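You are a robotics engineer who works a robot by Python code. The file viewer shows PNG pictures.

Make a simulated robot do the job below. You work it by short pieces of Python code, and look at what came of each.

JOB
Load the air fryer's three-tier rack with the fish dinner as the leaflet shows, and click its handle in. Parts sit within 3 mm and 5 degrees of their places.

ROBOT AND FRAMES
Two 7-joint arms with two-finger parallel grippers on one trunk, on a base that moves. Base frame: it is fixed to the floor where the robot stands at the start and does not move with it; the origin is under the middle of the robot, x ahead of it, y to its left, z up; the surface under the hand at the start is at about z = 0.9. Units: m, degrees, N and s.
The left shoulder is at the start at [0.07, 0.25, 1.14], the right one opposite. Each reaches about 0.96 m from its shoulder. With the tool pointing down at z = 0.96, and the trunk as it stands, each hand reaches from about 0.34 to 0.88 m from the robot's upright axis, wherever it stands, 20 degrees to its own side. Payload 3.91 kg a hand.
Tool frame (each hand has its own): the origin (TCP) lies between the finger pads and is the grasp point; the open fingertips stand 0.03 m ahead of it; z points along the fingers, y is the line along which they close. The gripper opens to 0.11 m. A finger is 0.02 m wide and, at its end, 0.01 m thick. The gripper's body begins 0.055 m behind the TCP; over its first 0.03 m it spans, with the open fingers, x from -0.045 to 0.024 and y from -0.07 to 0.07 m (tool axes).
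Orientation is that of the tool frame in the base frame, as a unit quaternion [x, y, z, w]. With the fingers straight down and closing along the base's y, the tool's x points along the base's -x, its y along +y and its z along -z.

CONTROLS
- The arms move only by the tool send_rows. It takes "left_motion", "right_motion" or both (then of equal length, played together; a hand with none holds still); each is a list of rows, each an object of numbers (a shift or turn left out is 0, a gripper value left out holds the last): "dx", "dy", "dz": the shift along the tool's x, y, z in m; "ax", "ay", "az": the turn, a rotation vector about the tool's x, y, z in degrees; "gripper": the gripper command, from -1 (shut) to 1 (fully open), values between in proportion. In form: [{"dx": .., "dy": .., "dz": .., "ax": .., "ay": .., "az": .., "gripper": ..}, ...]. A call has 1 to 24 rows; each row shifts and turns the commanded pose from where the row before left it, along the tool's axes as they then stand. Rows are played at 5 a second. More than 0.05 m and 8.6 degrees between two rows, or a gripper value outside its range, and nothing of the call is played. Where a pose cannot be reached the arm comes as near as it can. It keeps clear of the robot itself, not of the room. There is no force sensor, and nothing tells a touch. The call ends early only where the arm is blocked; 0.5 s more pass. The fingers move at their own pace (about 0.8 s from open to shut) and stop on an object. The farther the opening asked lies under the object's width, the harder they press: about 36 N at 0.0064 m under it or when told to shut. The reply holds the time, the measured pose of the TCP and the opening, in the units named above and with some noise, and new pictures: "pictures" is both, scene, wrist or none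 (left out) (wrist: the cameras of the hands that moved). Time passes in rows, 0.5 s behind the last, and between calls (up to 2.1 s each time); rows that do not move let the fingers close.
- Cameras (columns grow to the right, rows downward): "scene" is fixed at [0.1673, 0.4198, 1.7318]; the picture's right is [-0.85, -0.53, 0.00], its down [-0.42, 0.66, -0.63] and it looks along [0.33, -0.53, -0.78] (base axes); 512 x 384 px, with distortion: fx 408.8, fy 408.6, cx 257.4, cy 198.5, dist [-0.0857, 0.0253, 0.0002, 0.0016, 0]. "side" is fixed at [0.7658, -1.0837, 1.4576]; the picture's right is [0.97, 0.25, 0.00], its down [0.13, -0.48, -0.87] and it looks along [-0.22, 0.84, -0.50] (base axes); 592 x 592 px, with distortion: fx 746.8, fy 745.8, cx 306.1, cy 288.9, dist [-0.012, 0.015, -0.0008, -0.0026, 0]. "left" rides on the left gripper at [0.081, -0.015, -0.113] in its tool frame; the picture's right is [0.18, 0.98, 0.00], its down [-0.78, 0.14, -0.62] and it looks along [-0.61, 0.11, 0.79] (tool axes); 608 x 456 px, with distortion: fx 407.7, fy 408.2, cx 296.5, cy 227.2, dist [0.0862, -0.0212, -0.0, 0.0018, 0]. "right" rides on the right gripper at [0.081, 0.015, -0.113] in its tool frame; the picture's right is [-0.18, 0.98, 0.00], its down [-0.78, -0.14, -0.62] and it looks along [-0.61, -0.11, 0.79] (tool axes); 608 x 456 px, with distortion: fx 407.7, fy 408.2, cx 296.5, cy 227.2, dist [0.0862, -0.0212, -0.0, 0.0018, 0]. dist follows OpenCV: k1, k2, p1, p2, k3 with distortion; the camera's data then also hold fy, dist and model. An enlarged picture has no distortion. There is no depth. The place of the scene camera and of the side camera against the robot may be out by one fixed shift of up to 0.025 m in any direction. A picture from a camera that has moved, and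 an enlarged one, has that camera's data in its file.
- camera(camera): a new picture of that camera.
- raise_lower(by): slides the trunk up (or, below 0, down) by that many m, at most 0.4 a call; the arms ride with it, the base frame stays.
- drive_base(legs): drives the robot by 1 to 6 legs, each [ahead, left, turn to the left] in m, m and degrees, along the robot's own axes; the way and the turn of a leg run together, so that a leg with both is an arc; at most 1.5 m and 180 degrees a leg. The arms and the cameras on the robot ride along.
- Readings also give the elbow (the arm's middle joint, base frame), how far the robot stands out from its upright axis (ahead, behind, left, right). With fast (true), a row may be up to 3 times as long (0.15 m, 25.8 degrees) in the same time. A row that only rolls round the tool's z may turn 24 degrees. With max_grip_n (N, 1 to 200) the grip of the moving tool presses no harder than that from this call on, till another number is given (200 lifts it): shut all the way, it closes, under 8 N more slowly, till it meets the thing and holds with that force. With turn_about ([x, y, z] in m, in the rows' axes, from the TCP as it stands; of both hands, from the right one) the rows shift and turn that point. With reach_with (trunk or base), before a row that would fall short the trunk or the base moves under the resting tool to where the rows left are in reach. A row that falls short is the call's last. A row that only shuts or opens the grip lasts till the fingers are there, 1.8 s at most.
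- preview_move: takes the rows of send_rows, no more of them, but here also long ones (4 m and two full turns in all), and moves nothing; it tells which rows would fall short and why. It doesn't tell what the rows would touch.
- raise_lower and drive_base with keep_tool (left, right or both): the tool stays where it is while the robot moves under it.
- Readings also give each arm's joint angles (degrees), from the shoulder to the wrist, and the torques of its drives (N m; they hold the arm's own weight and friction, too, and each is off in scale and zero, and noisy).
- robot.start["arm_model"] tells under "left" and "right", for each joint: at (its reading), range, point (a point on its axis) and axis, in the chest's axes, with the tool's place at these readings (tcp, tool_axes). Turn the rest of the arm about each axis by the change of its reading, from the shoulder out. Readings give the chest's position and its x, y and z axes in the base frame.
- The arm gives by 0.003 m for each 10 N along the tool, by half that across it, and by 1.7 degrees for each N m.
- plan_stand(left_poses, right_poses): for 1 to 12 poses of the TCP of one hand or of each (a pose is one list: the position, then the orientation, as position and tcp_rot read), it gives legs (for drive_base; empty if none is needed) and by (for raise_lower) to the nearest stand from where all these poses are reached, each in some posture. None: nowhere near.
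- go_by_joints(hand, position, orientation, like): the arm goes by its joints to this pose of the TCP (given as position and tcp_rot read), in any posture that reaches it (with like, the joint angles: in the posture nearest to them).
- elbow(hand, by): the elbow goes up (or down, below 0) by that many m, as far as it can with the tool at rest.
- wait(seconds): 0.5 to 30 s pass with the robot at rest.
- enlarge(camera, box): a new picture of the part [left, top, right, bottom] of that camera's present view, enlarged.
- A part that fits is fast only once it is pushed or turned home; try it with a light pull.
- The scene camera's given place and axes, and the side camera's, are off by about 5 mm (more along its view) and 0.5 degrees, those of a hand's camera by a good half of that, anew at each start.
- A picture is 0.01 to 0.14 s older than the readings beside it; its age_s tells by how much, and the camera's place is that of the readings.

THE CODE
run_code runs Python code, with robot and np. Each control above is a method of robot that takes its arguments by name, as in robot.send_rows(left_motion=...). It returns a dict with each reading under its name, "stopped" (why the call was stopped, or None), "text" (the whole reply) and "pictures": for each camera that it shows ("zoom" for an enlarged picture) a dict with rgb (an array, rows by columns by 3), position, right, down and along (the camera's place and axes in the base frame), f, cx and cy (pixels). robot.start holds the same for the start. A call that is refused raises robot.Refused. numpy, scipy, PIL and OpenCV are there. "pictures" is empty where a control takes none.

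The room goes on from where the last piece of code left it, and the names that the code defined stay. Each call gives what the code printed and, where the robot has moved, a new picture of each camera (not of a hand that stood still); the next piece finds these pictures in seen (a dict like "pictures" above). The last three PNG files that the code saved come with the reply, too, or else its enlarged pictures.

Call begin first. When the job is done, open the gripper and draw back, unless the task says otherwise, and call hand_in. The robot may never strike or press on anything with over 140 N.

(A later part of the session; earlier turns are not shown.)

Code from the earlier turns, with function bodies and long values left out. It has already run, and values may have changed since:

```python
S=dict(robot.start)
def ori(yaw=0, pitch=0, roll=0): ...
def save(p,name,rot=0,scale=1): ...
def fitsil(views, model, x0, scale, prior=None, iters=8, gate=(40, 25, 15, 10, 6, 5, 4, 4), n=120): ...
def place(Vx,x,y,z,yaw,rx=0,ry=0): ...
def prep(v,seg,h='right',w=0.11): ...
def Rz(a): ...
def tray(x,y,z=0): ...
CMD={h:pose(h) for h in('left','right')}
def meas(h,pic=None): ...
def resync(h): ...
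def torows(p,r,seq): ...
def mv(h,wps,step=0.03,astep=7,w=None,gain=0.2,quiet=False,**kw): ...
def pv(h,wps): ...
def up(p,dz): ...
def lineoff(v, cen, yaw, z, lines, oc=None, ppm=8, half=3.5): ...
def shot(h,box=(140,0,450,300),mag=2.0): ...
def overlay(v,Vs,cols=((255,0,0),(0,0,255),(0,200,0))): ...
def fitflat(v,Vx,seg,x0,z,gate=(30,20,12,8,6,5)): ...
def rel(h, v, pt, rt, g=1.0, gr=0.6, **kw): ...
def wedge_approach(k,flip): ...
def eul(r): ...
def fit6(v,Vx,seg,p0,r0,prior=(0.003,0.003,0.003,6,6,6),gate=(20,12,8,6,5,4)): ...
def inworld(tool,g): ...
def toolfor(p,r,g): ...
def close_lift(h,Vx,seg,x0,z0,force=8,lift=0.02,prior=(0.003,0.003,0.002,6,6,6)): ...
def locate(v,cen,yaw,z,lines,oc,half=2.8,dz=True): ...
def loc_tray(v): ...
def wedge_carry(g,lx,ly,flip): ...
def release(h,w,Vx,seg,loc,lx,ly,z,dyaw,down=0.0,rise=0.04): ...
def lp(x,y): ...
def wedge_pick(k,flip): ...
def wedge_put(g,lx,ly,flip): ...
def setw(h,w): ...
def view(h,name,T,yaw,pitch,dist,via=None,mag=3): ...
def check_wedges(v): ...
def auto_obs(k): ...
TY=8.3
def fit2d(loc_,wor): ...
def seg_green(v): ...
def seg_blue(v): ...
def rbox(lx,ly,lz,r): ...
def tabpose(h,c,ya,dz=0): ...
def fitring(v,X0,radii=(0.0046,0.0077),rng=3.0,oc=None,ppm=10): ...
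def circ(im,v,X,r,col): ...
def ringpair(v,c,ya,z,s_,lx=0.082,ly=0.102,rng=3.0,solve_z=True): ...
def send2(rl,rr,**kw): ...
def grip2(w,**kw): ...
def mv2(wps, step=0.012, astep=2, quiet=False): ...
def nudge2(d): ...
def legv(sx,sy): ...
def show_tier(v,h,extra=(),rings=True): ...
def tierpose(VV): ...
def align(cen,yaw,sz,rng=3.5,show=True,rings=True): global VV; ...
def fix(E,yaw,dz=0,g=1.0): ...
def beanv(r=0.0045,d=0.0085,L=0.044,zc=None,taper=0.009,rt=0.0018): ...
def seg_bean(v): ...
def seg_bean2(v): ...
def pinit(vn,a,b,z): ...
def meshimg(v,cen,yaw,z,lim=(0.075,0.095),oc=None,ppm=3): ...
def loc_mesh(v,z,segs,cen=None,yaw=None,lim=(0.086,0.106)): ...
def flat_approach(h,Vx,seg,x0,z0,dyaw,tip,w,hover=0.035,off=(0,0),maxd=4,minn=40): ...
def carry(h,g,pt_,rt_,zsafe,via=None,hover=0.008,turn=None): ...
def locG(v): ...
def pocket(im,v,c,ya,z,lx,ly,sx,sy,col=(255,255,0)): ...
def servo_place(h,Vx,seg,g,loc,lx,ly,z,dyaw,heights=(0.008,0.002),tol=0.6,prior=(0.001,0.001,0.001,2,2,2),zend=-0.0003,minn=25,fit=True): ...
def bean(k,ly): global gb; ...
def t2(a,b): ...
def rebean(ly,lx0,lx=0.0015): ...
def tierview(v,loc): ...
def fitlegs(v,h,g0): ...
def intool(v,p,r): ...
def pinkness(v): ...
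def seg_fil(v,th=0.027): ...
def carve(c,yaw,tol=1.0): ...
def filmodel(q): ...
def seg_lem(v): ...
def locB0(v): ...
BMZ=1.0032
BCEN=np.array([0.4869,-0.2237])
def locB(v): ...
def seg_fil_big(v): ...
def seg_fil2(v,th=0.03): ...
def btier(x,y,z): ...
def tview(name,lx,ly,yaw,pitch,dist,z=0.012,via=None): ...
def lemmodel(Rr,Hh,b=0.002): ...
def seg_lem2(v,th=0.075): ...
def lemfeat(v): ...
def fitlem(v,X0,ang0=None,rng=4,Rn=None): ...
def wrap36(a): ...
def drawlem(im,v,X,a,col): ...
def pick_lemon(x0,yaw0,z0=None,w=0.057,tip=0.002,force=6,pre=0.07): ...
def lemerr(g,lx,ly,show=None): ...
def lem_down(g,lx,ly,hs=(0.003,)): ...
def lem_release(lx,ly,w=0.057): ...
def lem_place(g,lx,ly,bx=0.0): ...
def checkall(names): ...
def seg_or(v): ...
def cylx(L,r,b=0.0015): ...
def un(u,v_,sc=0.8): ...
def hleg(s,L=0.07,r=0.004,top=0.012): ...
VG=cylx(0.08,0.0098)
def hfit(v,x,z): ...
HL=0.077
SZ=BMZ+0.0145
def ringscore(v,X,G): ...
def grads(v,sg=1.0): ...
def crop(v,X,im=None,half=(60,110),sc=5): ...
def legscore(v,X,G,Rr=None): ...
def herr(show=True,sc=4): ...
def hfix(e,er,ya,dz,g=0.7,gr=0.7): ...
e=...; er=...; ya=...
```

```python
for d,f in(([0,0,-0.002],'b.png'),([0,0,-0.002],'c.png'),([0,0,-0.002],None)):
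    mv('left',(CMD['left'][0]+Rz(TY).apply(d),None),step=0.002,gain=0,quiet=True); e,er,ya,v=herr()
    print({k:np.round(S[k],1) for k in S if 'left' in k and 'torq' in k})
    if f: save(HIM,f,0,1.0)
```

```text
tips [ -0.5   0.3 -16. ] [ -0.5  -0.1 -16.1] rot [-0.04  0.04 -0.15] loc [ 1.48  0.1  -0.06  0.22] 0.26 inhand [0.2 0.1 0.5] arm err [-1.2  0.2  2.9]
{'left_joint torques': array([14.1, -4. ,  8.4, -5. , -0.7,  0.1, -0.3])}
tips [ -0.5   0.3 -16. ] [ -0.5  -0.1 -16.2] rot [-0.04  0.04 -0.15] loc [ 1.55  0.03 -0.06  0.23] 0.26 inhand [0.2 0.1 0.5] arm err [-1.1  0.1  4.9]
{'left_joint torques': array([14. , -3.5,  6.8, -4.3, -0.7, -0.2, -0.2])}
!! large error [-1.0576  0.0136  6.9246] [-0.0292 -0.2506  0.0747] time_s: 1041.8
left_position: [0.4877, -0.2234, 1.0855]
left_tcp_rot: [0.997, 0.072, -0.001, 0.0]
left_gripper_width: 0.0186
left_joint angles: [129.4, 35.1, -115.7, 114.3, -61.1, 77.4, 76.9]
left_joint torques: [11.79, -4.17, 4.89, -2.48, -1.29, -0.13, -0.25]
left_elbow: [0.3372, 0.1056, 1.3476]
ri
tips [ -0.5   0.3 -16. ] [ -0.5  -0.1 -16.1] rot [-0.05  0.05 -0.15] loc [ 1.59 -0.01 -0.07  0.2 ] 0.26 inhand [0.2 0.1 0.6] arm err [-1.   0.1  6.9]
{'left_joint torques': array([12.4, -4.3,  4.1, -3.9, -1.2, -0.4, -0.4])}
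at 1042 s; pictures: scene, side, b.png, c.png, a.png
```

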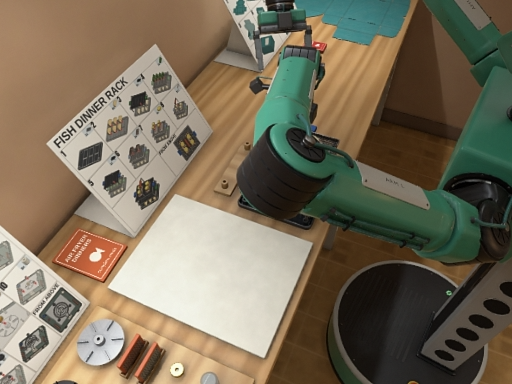

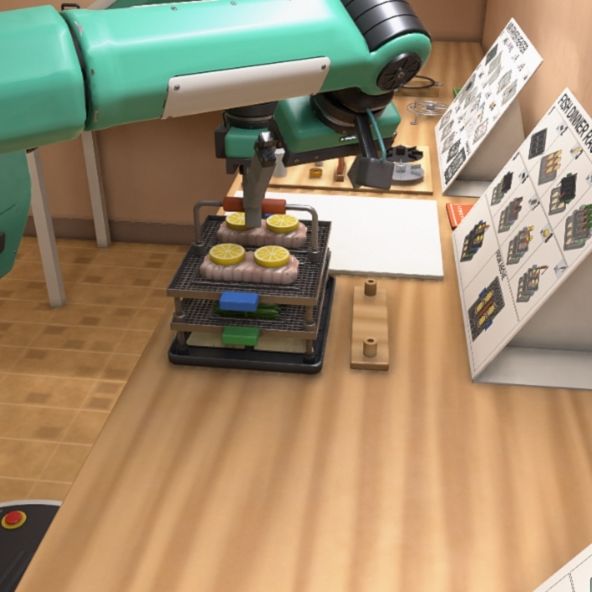

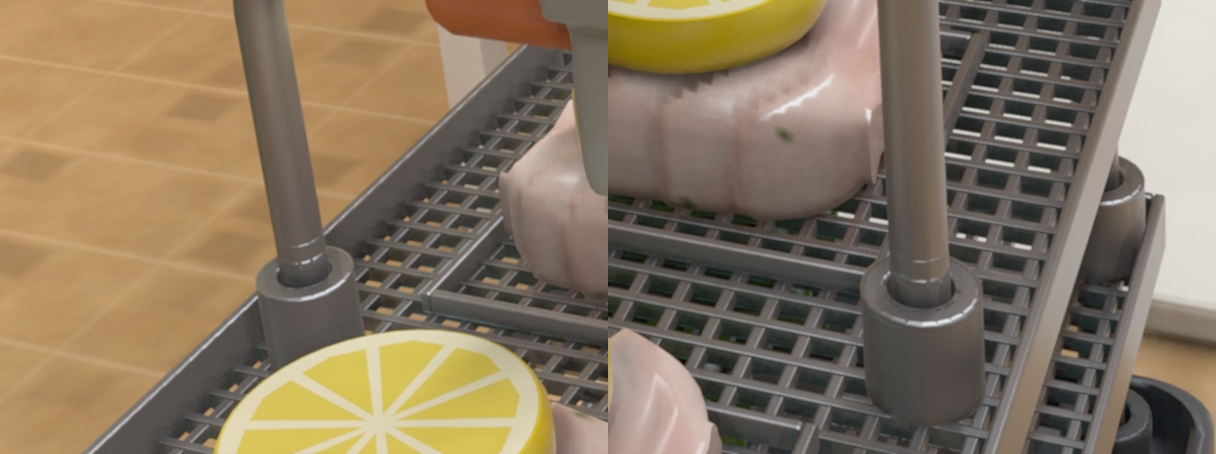

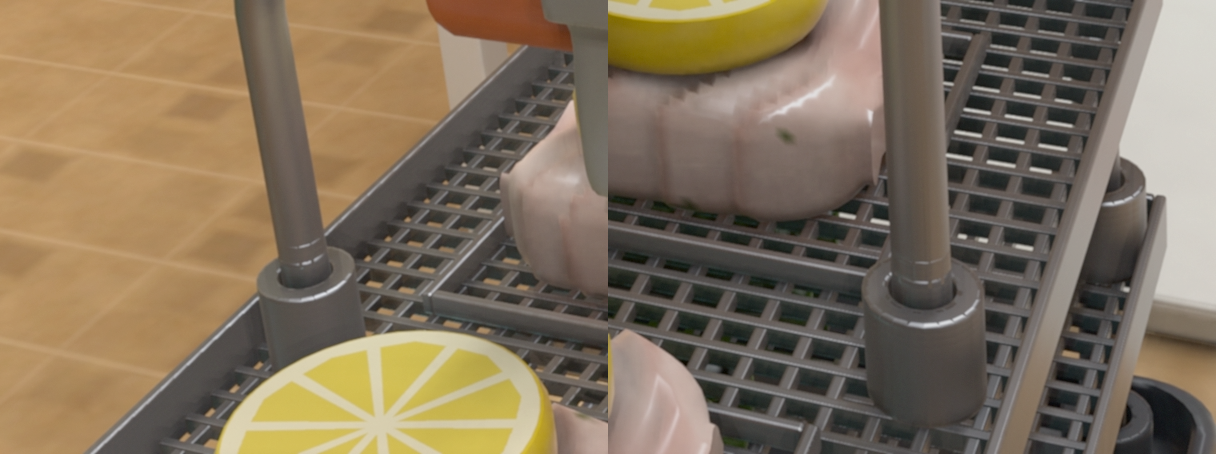

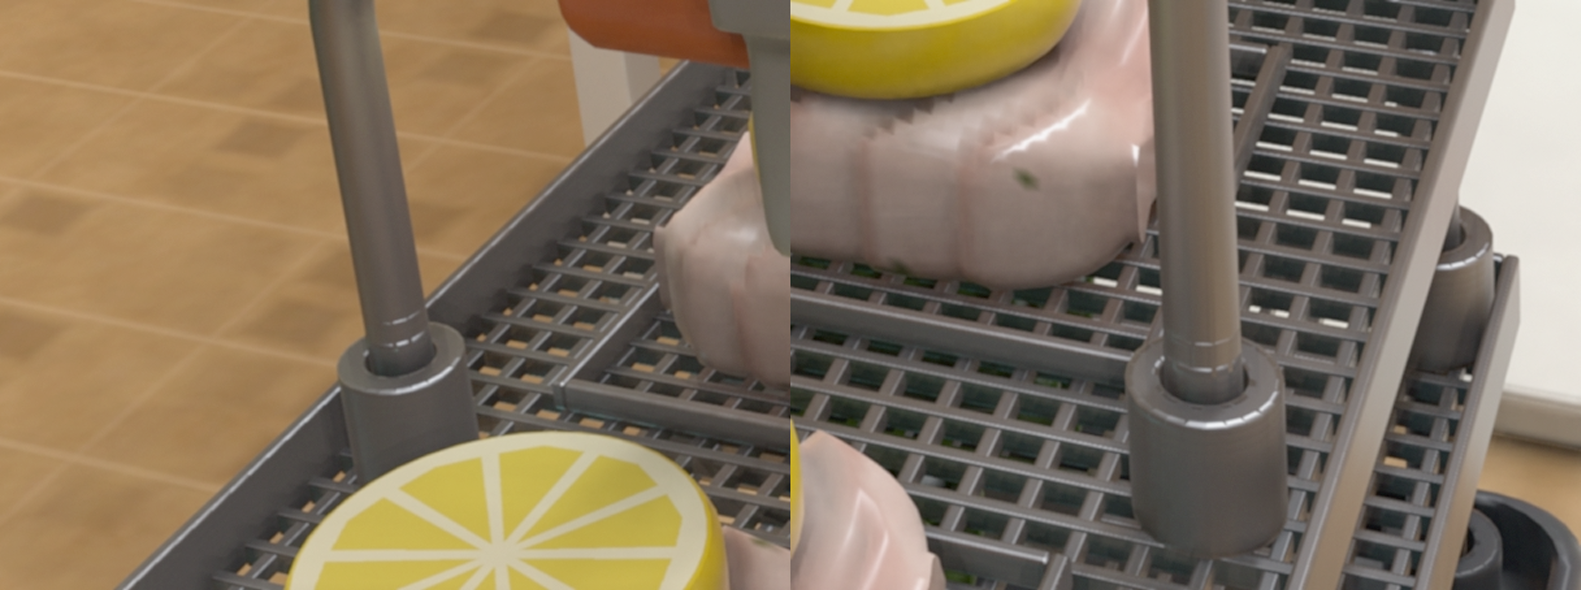

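```python
for d,f in((0.007,'b.png'),(0.002,None),(0.002,'c.png'),(0.0015,None)):
    mv('left',(up(CMD['left'][0],d),None),step=0.002,gain=0,quiet=True); e,er,ya,v=herr()
    print({k:np.round(S[k],1) for k in S if 'left' in k and 'torq' in k}, v['tool'][0])
    if f: save(HIM,f,0,1.0)
```

```text
tips [ -0.5   0.3 -16. ] [ -0.5  -0.1 -16.1] rot [-0.1   0.05 -0.13] loc [ 1.63 -0.17 -0.08  0.2 ] 0.26 inhand [0.1 0.1 0.5] arm err [-1.   0.  -0.1]
{'left_joint torques': array([17.3, -2.3, 10.2, -6.6, -0.7,  0.3, -0.2])} [ 0.4877 -0.2236  1.0852]
tips [ -0.5   0.3 -16. ] [ -0.5  -0.1 -16.1] rot [-0.1   0.05 -0.13] loc [ 1.79  0.41 -0.09  0.19] 0.26 inhand [0.1 0.1 0.5] arm err [-0.9  0.6 -2.1]
{'left_joint torques': array([18.2, -1.8, 12.7, -6.6, -0.4,  0.6, -0.3])} [ 0.4878 -0.223   1.0852]
tips [ -0.5   0.4 -15.6] [ -0.5  -0.  -16.3] rot [-0.15  0.24 -0.13] loc [ 1.62 -0.34 -0.09  2.94] 0.25 inhand [0.1 0.1 0.5] arm err [-0.6  0.1 -1.2]
{'left_joint torques': array([18.4, -2.6, 14.5, -6.9, -0.4,  0.5, -0.3])} [ 0.488  -0.2236  1.088 ]
tips [ -0.5   0.4 -15.6] [ -0.5   0.  -16.4] rot [-0.12  0.29 -0.14] loc [ 0.56  0.19 -0.04  2.55] 0.26 inhand [0.2 0.1 0.6] arm err [-1.7  0.4 -3.2]
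{'left_joint torques': array([18.8, -1.7, 14.3, -7.1, -0.5,  0.2, -0.3])} [ 0.4869 -0.2232  1.0875]
at 1048 s; pictures: scene, left, side, b.png, c.png, a.png
```

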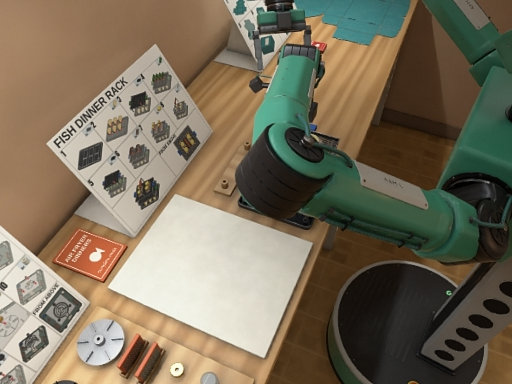

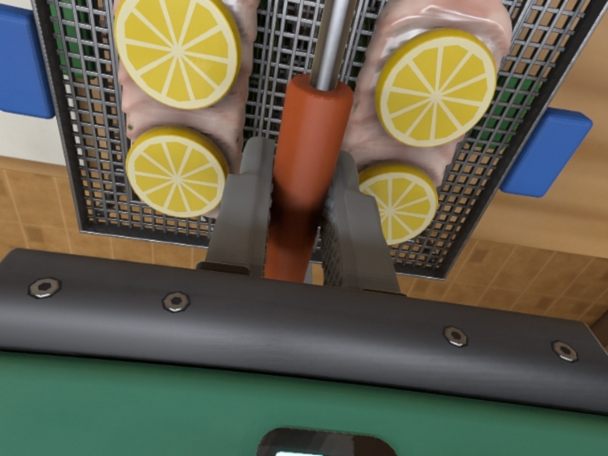

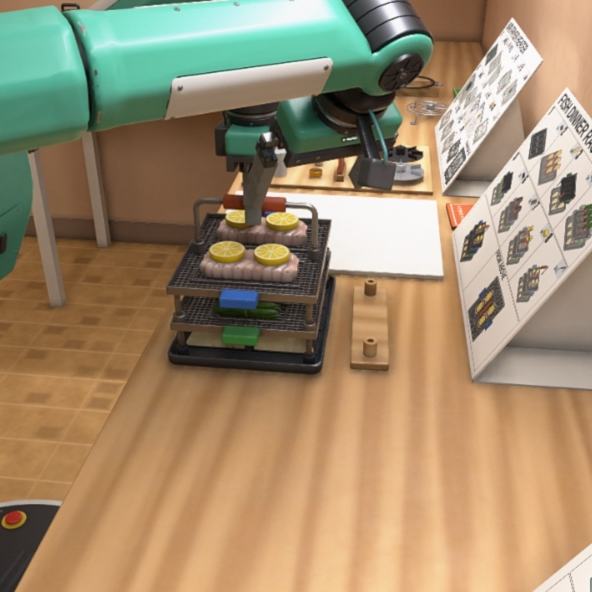

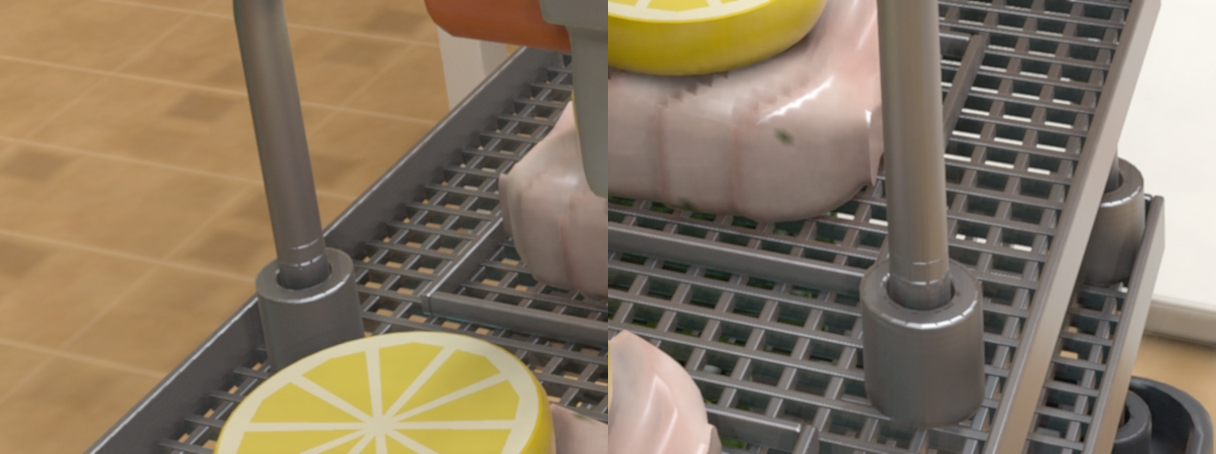

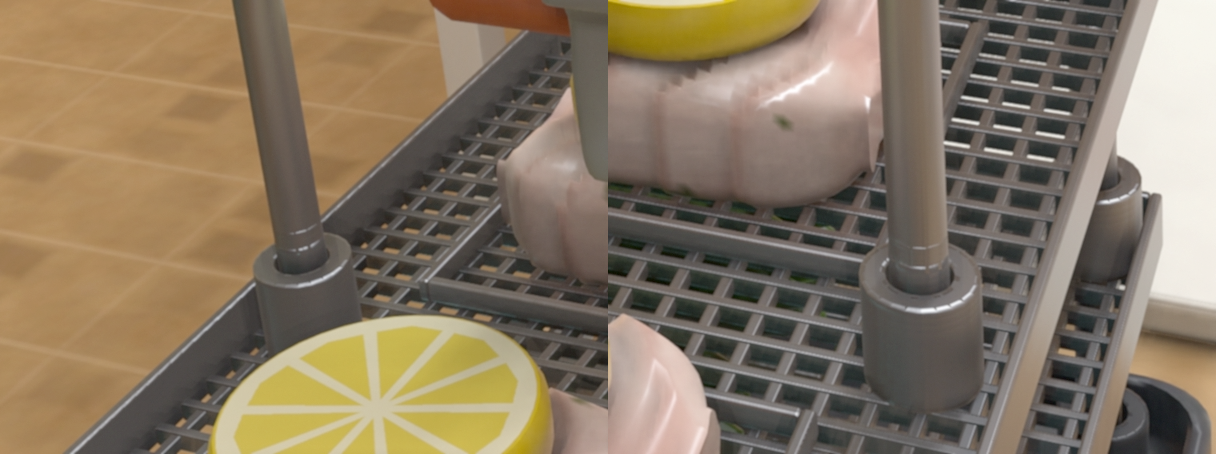

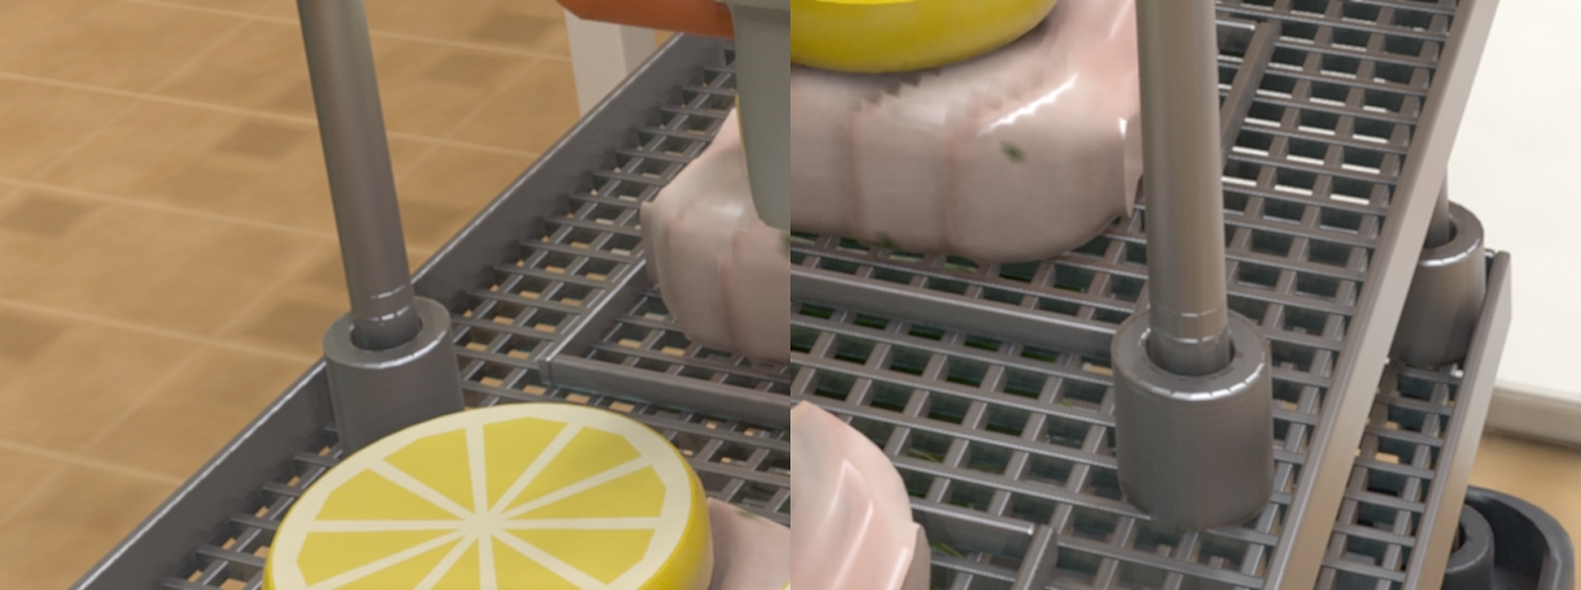

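```python
for d in(-0.0035,-0.003,-0.002):
    mv('left',(up(CMD['left'][0],d),None),step=0.0015,gain=0,quiet=True); e,er,ya,v=herr(); print(v['tool'][0])
mv('left',(up(CMD['left'][0],0.0025),None),step=0.0015,gain=0,quiet=True); e,er,ya,v=herr(); print(v['tool'][0])
```

```text
tips [ -0.6   0.3 -15.9] [ -0.6  -0.1 -16.3] rot [-0.13  0.15 -0.13] loc [ 0.94  0.39 -0.09  0.27] 0.27 inhand [0.2 0.1 0.6] arm err [-1.6  0.5 -2.1]
[ 0.487  -0.2231  1.0852]
tips [ -0.6   0.3 -16. ] [ -0.6  -0.1 -16.4] rot [-0.13  0.14 -0.14] loc [ 0.56 -0.15 -0.07  0.11] 0.27 inhand [0.2 0.1 0.5] arm err [-2.  -0.1  0.7]
[ 0.4867 -0.2238  1.0849]
tips [ -0.7   0.2 -16. ] [ -0.7  -0.1 -16.4] rot [-0.13  0.14 -0.14] loc [ 0.58 -0.16 -0.07  0.13] 0.27 inhand [0.2 0.1 0.6] arm err [-2.  -0.1  2.7]
[ 0.4867 -0.2238  1.0849]
tips [ -0.7   0.3 -16. ] [ -0.7  -0.1 -16.4] rot [-0.13  0.13 -0.14] loc [ 0.53 -0.23 -0.07  0.12] 0.27 inhand [0.2 0.1 0.5] arm err [-2.1 -0.2  0.2]
[ 0.4866 -0.2239  1.0849]
at 1054 s; pictures: scene, left, side, a.png
```

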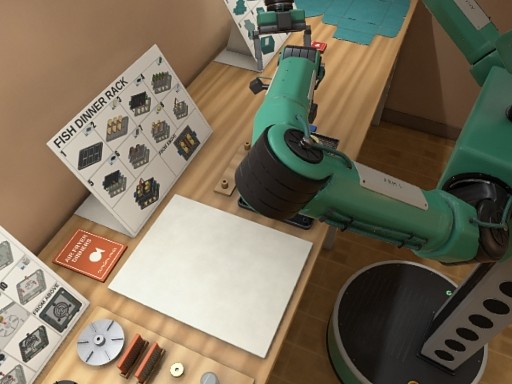

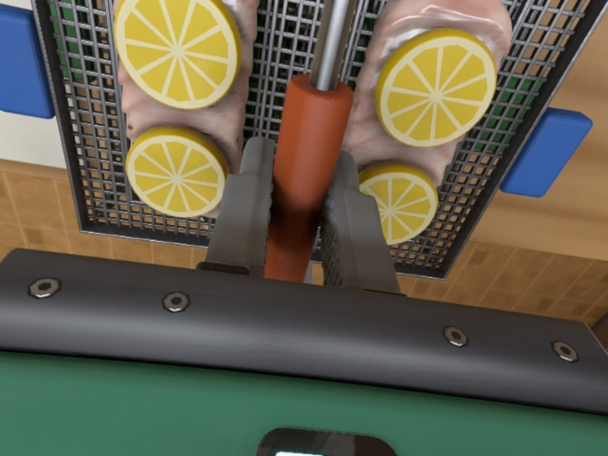

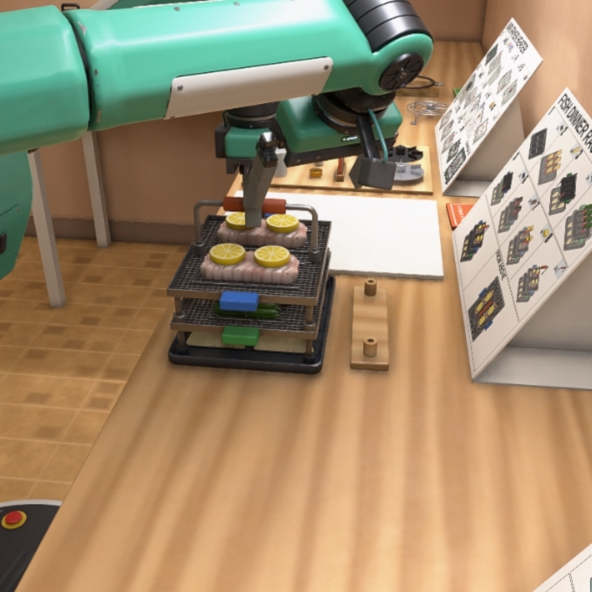

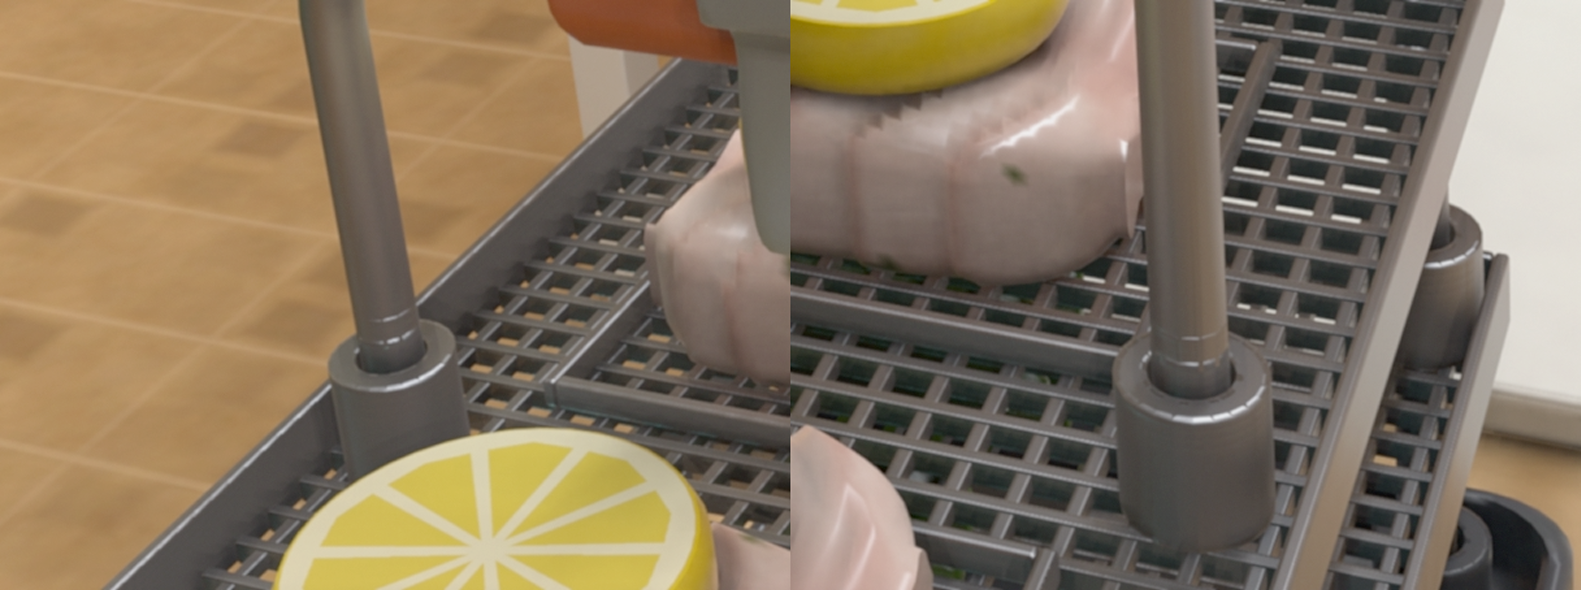

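```python
setw('left',0.04)
mv('right',[(np.array([0.60,-0.47,1.20]),ori(-240,35))],step=0.02)
mv('left',[(up(CMD['left'][0],0.05),None),(up(CMD['left'][0],0.12),None)],step=0.012); resync('left')
setw('left',0.11)
v=view('right','z1',tray(0,0,0.99),-262,42,0.42,mag=3); save(v,'a.png',2)
```

```text
right at [ 0.5984 -0.471   1.2023] err [-1.6 -1.   2.3] [-0.23 -0.28 -0.11] w 0.1096 j [ 126   31 -116   79  -25   84  100]
left at [ 0.4864 -0.225   1.204 ] err [-2.2 -1.4 -0.7] [-0.02 -0.19  0.17] w 0.0398 j [ 137   34 -109  106  -52   90   73]
right at [ 0.5065 -0.4668  1.1409] err [-0.8 -1.8  0. ] [ 0.02 -0.2  -0.03] w 0.1096 j [ 133   45 -123  111  -28   53  122]
at 1063 s; pictures: scene, right, left, side, a.png
```

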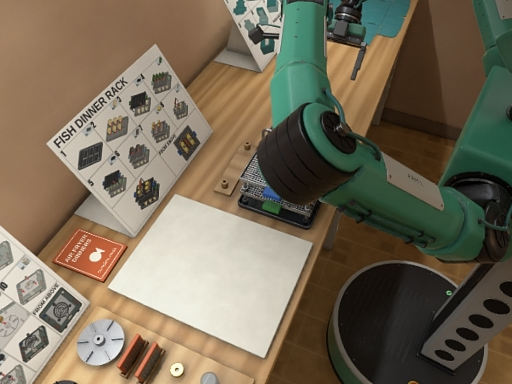

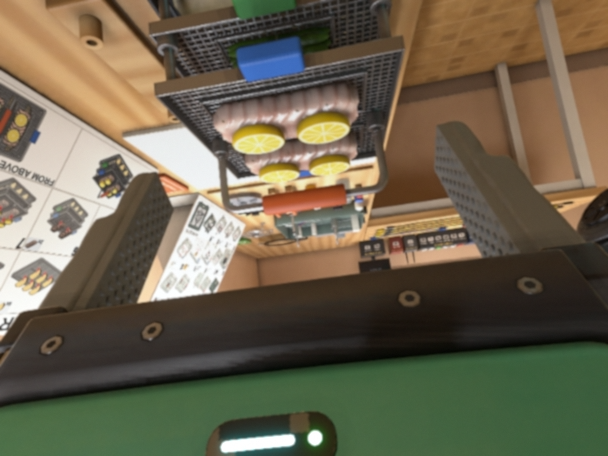

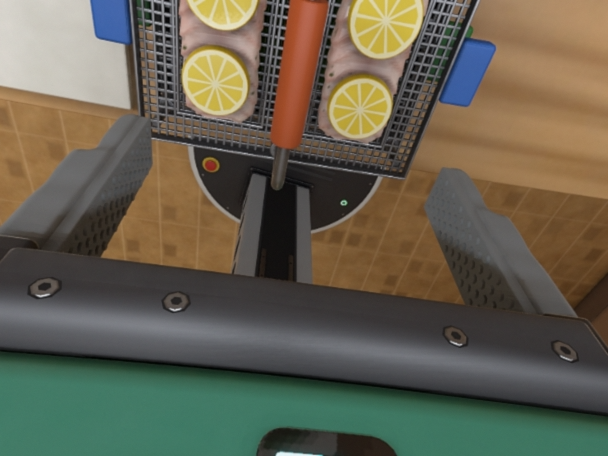

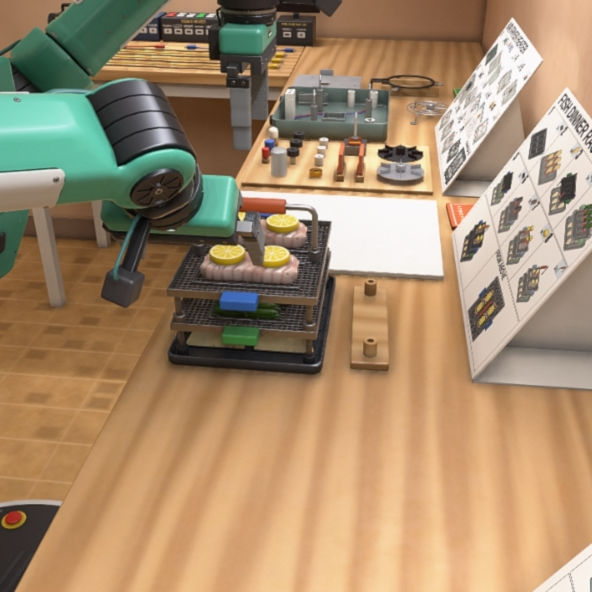

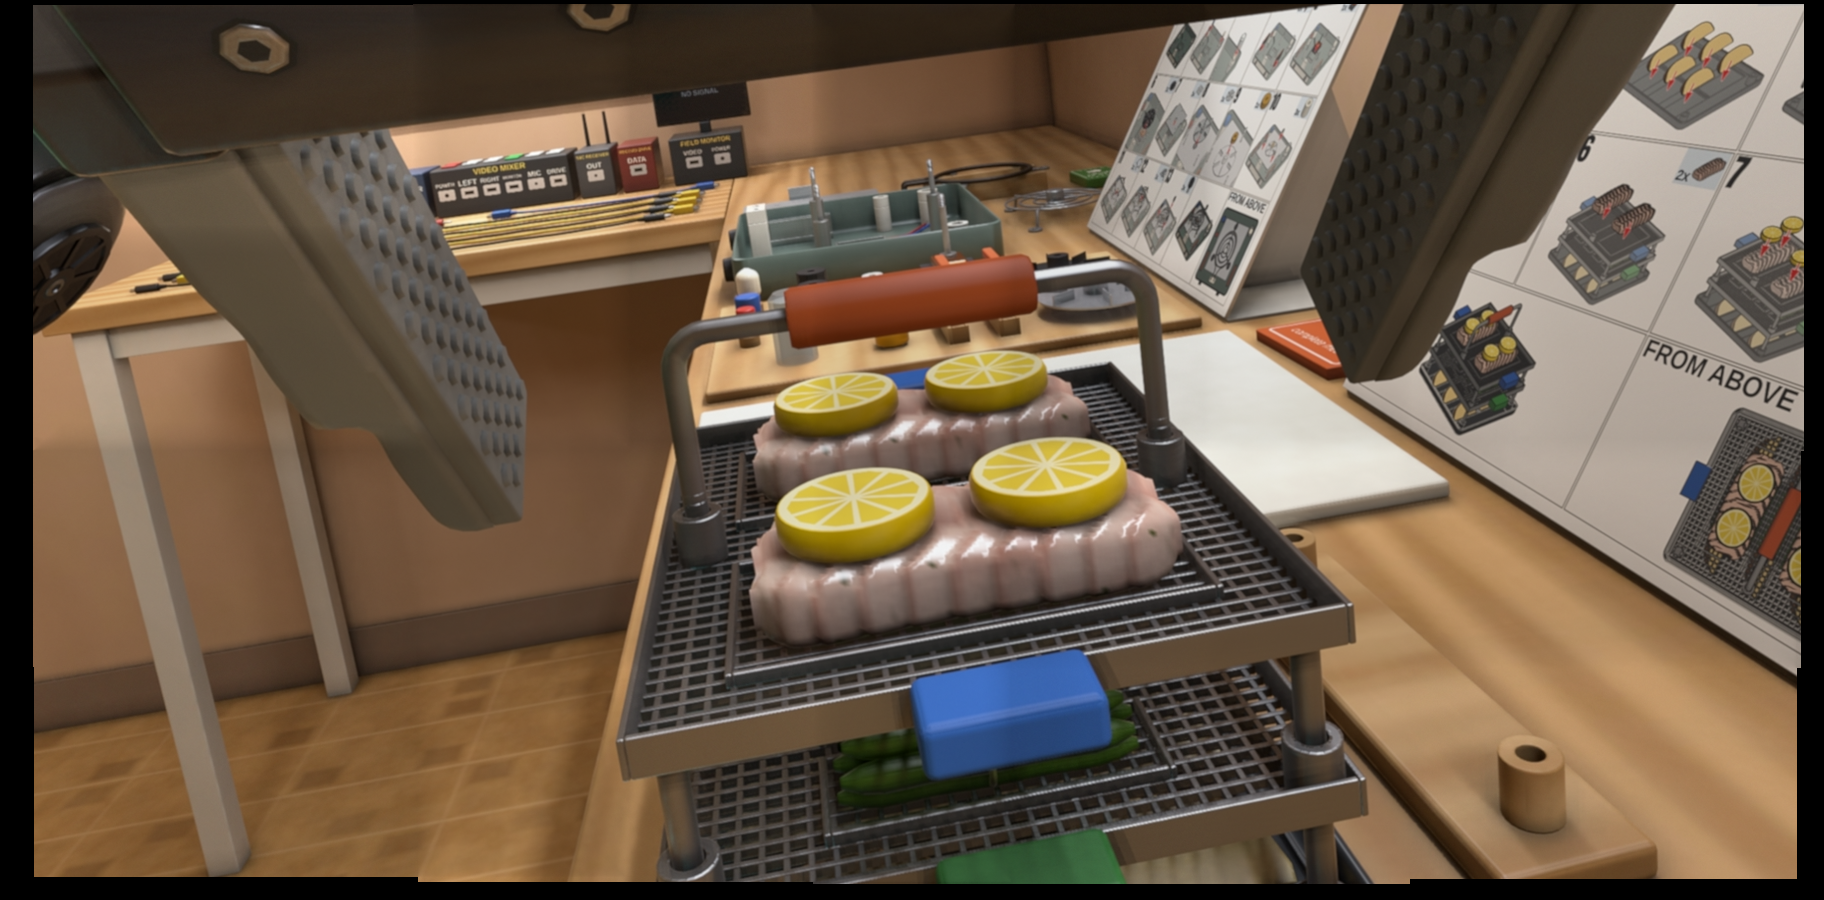

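```python
mv('right',[(np.array([0.50,-0.60,1.19]),ori(-200,20)),(np.array([0.45,-0.68,1.18]),ori(-120))],step=0.03)
def locB(v): return loc_mesh(v,BMZ,[seg_fil_big,seg_lem,seg_blue,seg_or],BCEN,8.35)
TV={}
tview('w1',0,0.02,278,-12,0.33,z=0.03); tview('w2',0,-0.02,98,-12,0.33,z=0.03,via=[(btier(0,0,1.23),ori(188))]); tview('w3',0.01,0,188,-10,0.33,z=0.03)
checkall(list(TV))
VS=[prep(TV[n],seg_or,'left',0.11) for n in TV]; x0=np.r_[tray(0,0,SZ+HL-0.016),TY,0]
x,info=fitsil(VS,lambda x:place(VG,x[0],x[1],x[2],x[3],0,x[4]),x0,[1e-3]*3+[1,1],gate=(15,10,8,6,5)); print('handle grip',np.round(Rz(-TY).apply(x[:3]-x0[:3])*1000,1),np.round(x[3:]-x0[3:],2),info)
save(TV['w3'],'a.png',2,0.8)
v=view('left','w4',tray(0.09,0,0.96),188,18,0.32); save(v,'b.png',2,0.9)
```

```text
right at [ 0.4493 -0.6803  1.1802] err [-0.7 -0.3  0.2] [-0.05  0.06 -0.16] w 0.1096 j [ 133   63 -103  115  -62  104   -6]
left at [ 0.4762 -0.2004  1.2286] err [ 0.5  0.6 -0.9] [-0.21 -0.01 -0.19] w 0.11 j [ 152   26 -126  104  -44   92  153]
(array([ 1.3 ,  0.58,  0.06, -0.09]), np.float64(0.41), 18693)
left at [ 0.4981 -0.2444  1.2302] err [-0.1  2.   0.6] [-0.03  0.31  0.14] w 0.11 j [122  38 -88 103 -57  93 -12]
(array([-0.3 , -0.18,  0.05,  0.39]), np.float64(0.44), 17315)
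left at [ 0.5072 -0.2114  1.2295] err [0.7 1.5 0.2] [ 0.01 -0.16 -0.02] w 0.11 j [ 136   37 -104  106  -61   92   73]
(array([ 0.32, -0.22,  0.06,  0.2 ]), np.float64(0.42), 17793)
lemon 1 1 [-0.1  0.1 -0.4] [np.float64(0.2), np.float64(0.1), np.float64(0.1)] [0.0001, 0.0001, 0.0001]
lemon 1 -1 [ 0.7 -0.3 -0.5] [np.float64(-0.4), np.float64(-0.3), np.float64(-0.4)] [0.0001, 0.0002, 0.0001]
lemon -1 1 [-0.   1.  -0.3] [np.float64(-0.1), np.float64(-0.3), np.float64(-0.2)] [0.0001, 0.0001, 0.0001]
lemon -1 -1 [ 0.1 -0.4 -0.5] [np.float64(0.0), np.float64(-0.0), np.float64(-0.0)] [0.0, 0.0001, 0.0001]
fillet 1 [0.3 0.3] 0.7 0.3 {'n': 218, 'of': 360, 'med': 1.5}
fillet -1 [0.9 0.2] -0.1 0.5 {'n': 216, 'of': 360, 'med': 1.57}
handle grip [-0.2 -0.  -0.9] [-0.18 -0.1 ] {'n': 351, 'of': 360, 'med': 0.48}
left at [ 0.6706 -0.189   1.1197] err [ 0.7  0.8 -0.7] [-0.01 -0.01 -0.25] w 0.11 j [ 114   23 -109   63  -54  104   47]
at 1087 s; pictures: scene, right, left, side, a.png, b.png
```

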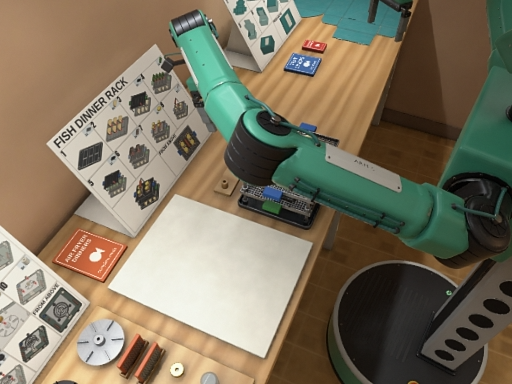

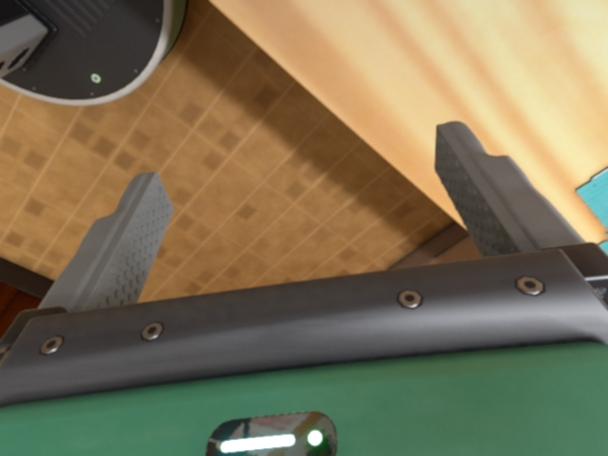

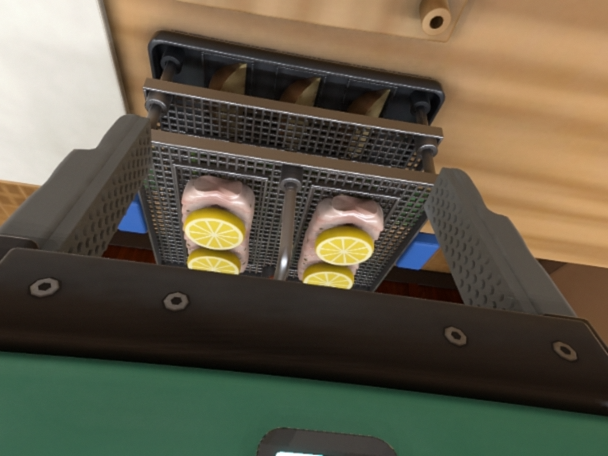

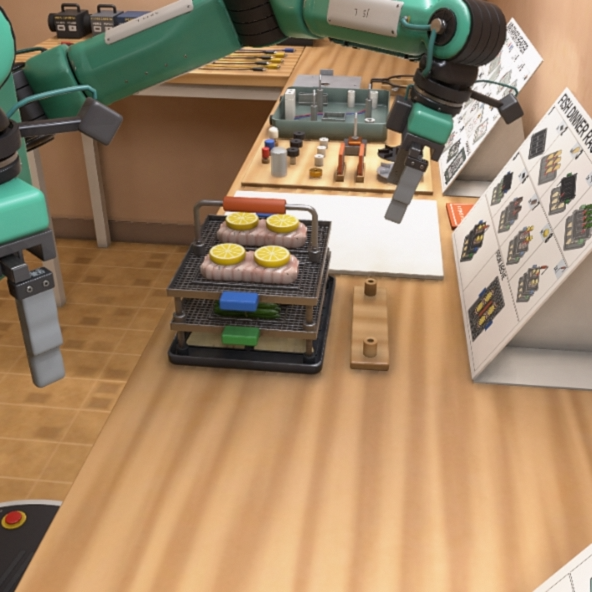

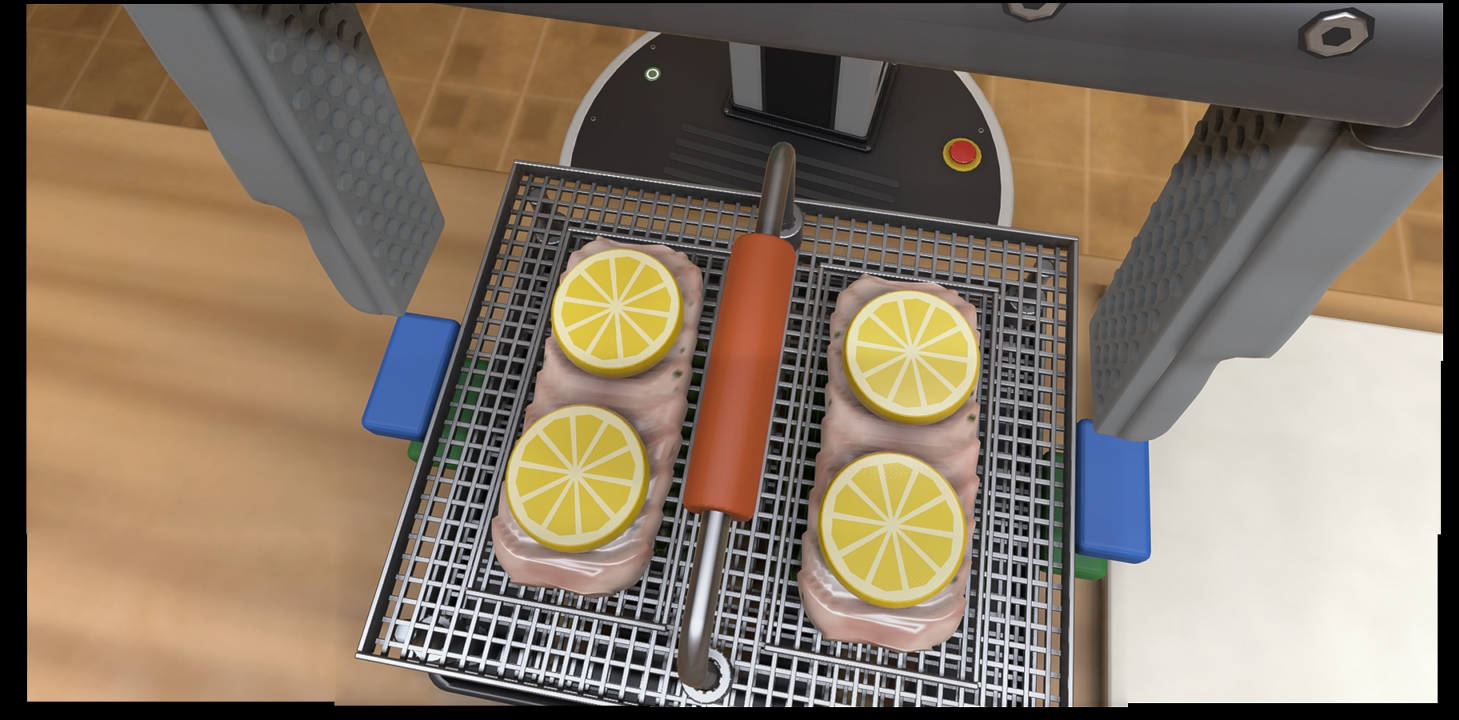

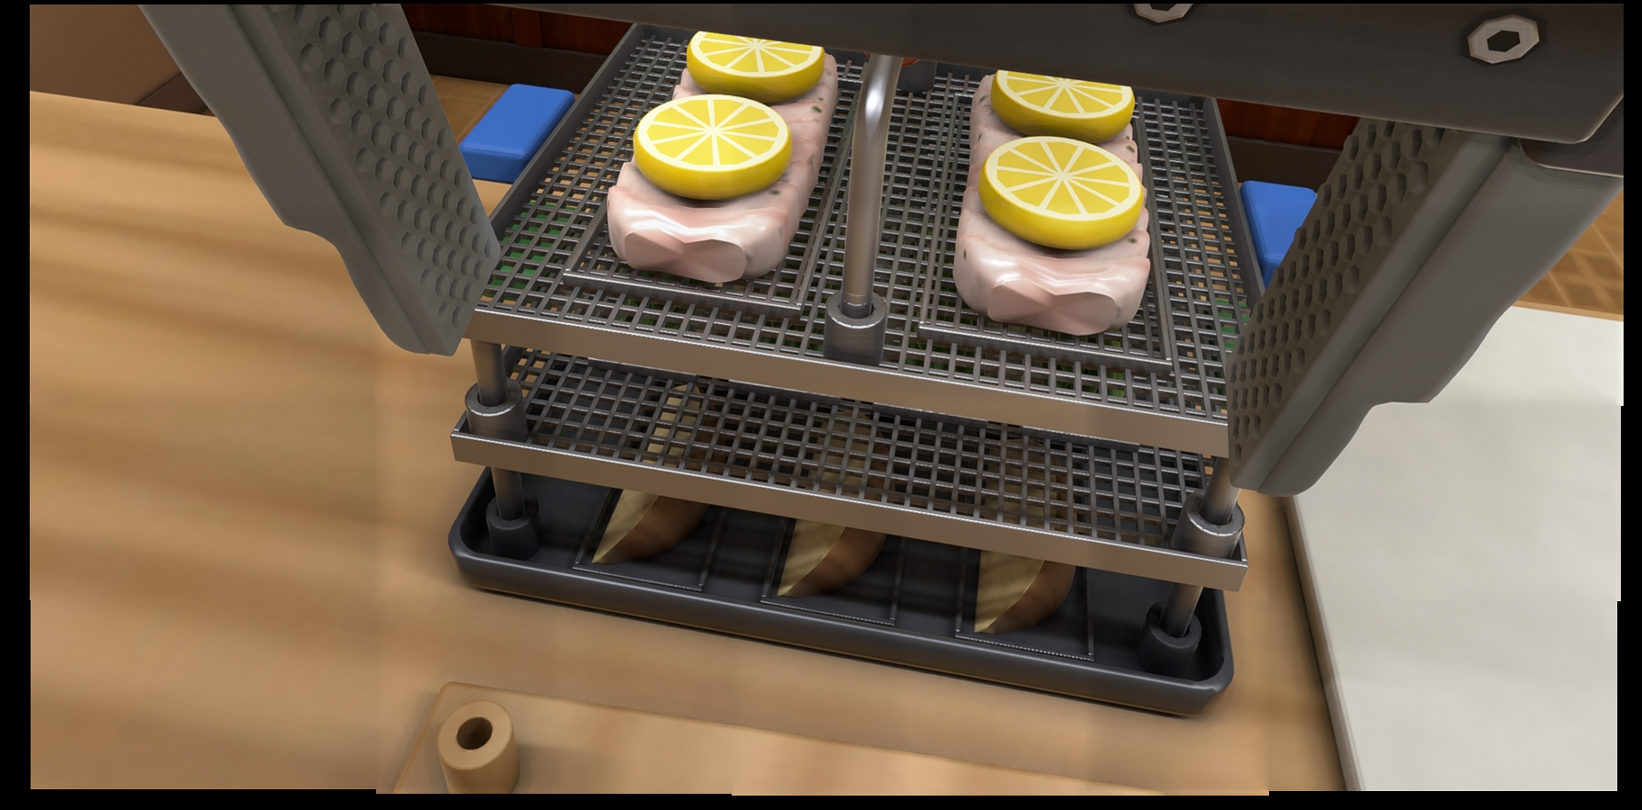

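```python
v=view('left','w5',tray(0,0.06,0.955),278,48,0.34,via=[(np.array([0.66,-0.12,1.20]),ori(200,10)),(np.array([0.52,0.05,1.18]),ori(260,25))])
im=v['rgb'].copy(); save(np.uint8(255*(im/255.0)**0.75),'a.png',2)
mv('left',[(np.array([0.46,0.08,1.17]),ori(240,20)),(np.array([0.44,0.12,1.20]),ori(150))],step=0.03)
robot.wait(seconds=2)
z=robot.enlarge(camera='side',box=[150,185,350,385]); save(z['pictures']['zoom'],'b.png',0,1.5)
print(S['left_gripper_width'],S['right_gripper_width'])
```

```text
left at [0.4445 0.0171 1.0531] err [-0.6  2.4  0.1] [ 0.01 -0.19 -0.06] w 0.11 j [ 126   92 -119  116  -47   71  118]
left at [0.4401 0.1206 1.2006] err [0.1 0.6 0.6] [ 0.18  0.07 -0.01] w 0.11 j [ 143   76 -112  105  -70  116    1]
0.11 0.1096
at 1099 s; pictures: scene, left, side, a.png, b.png
```

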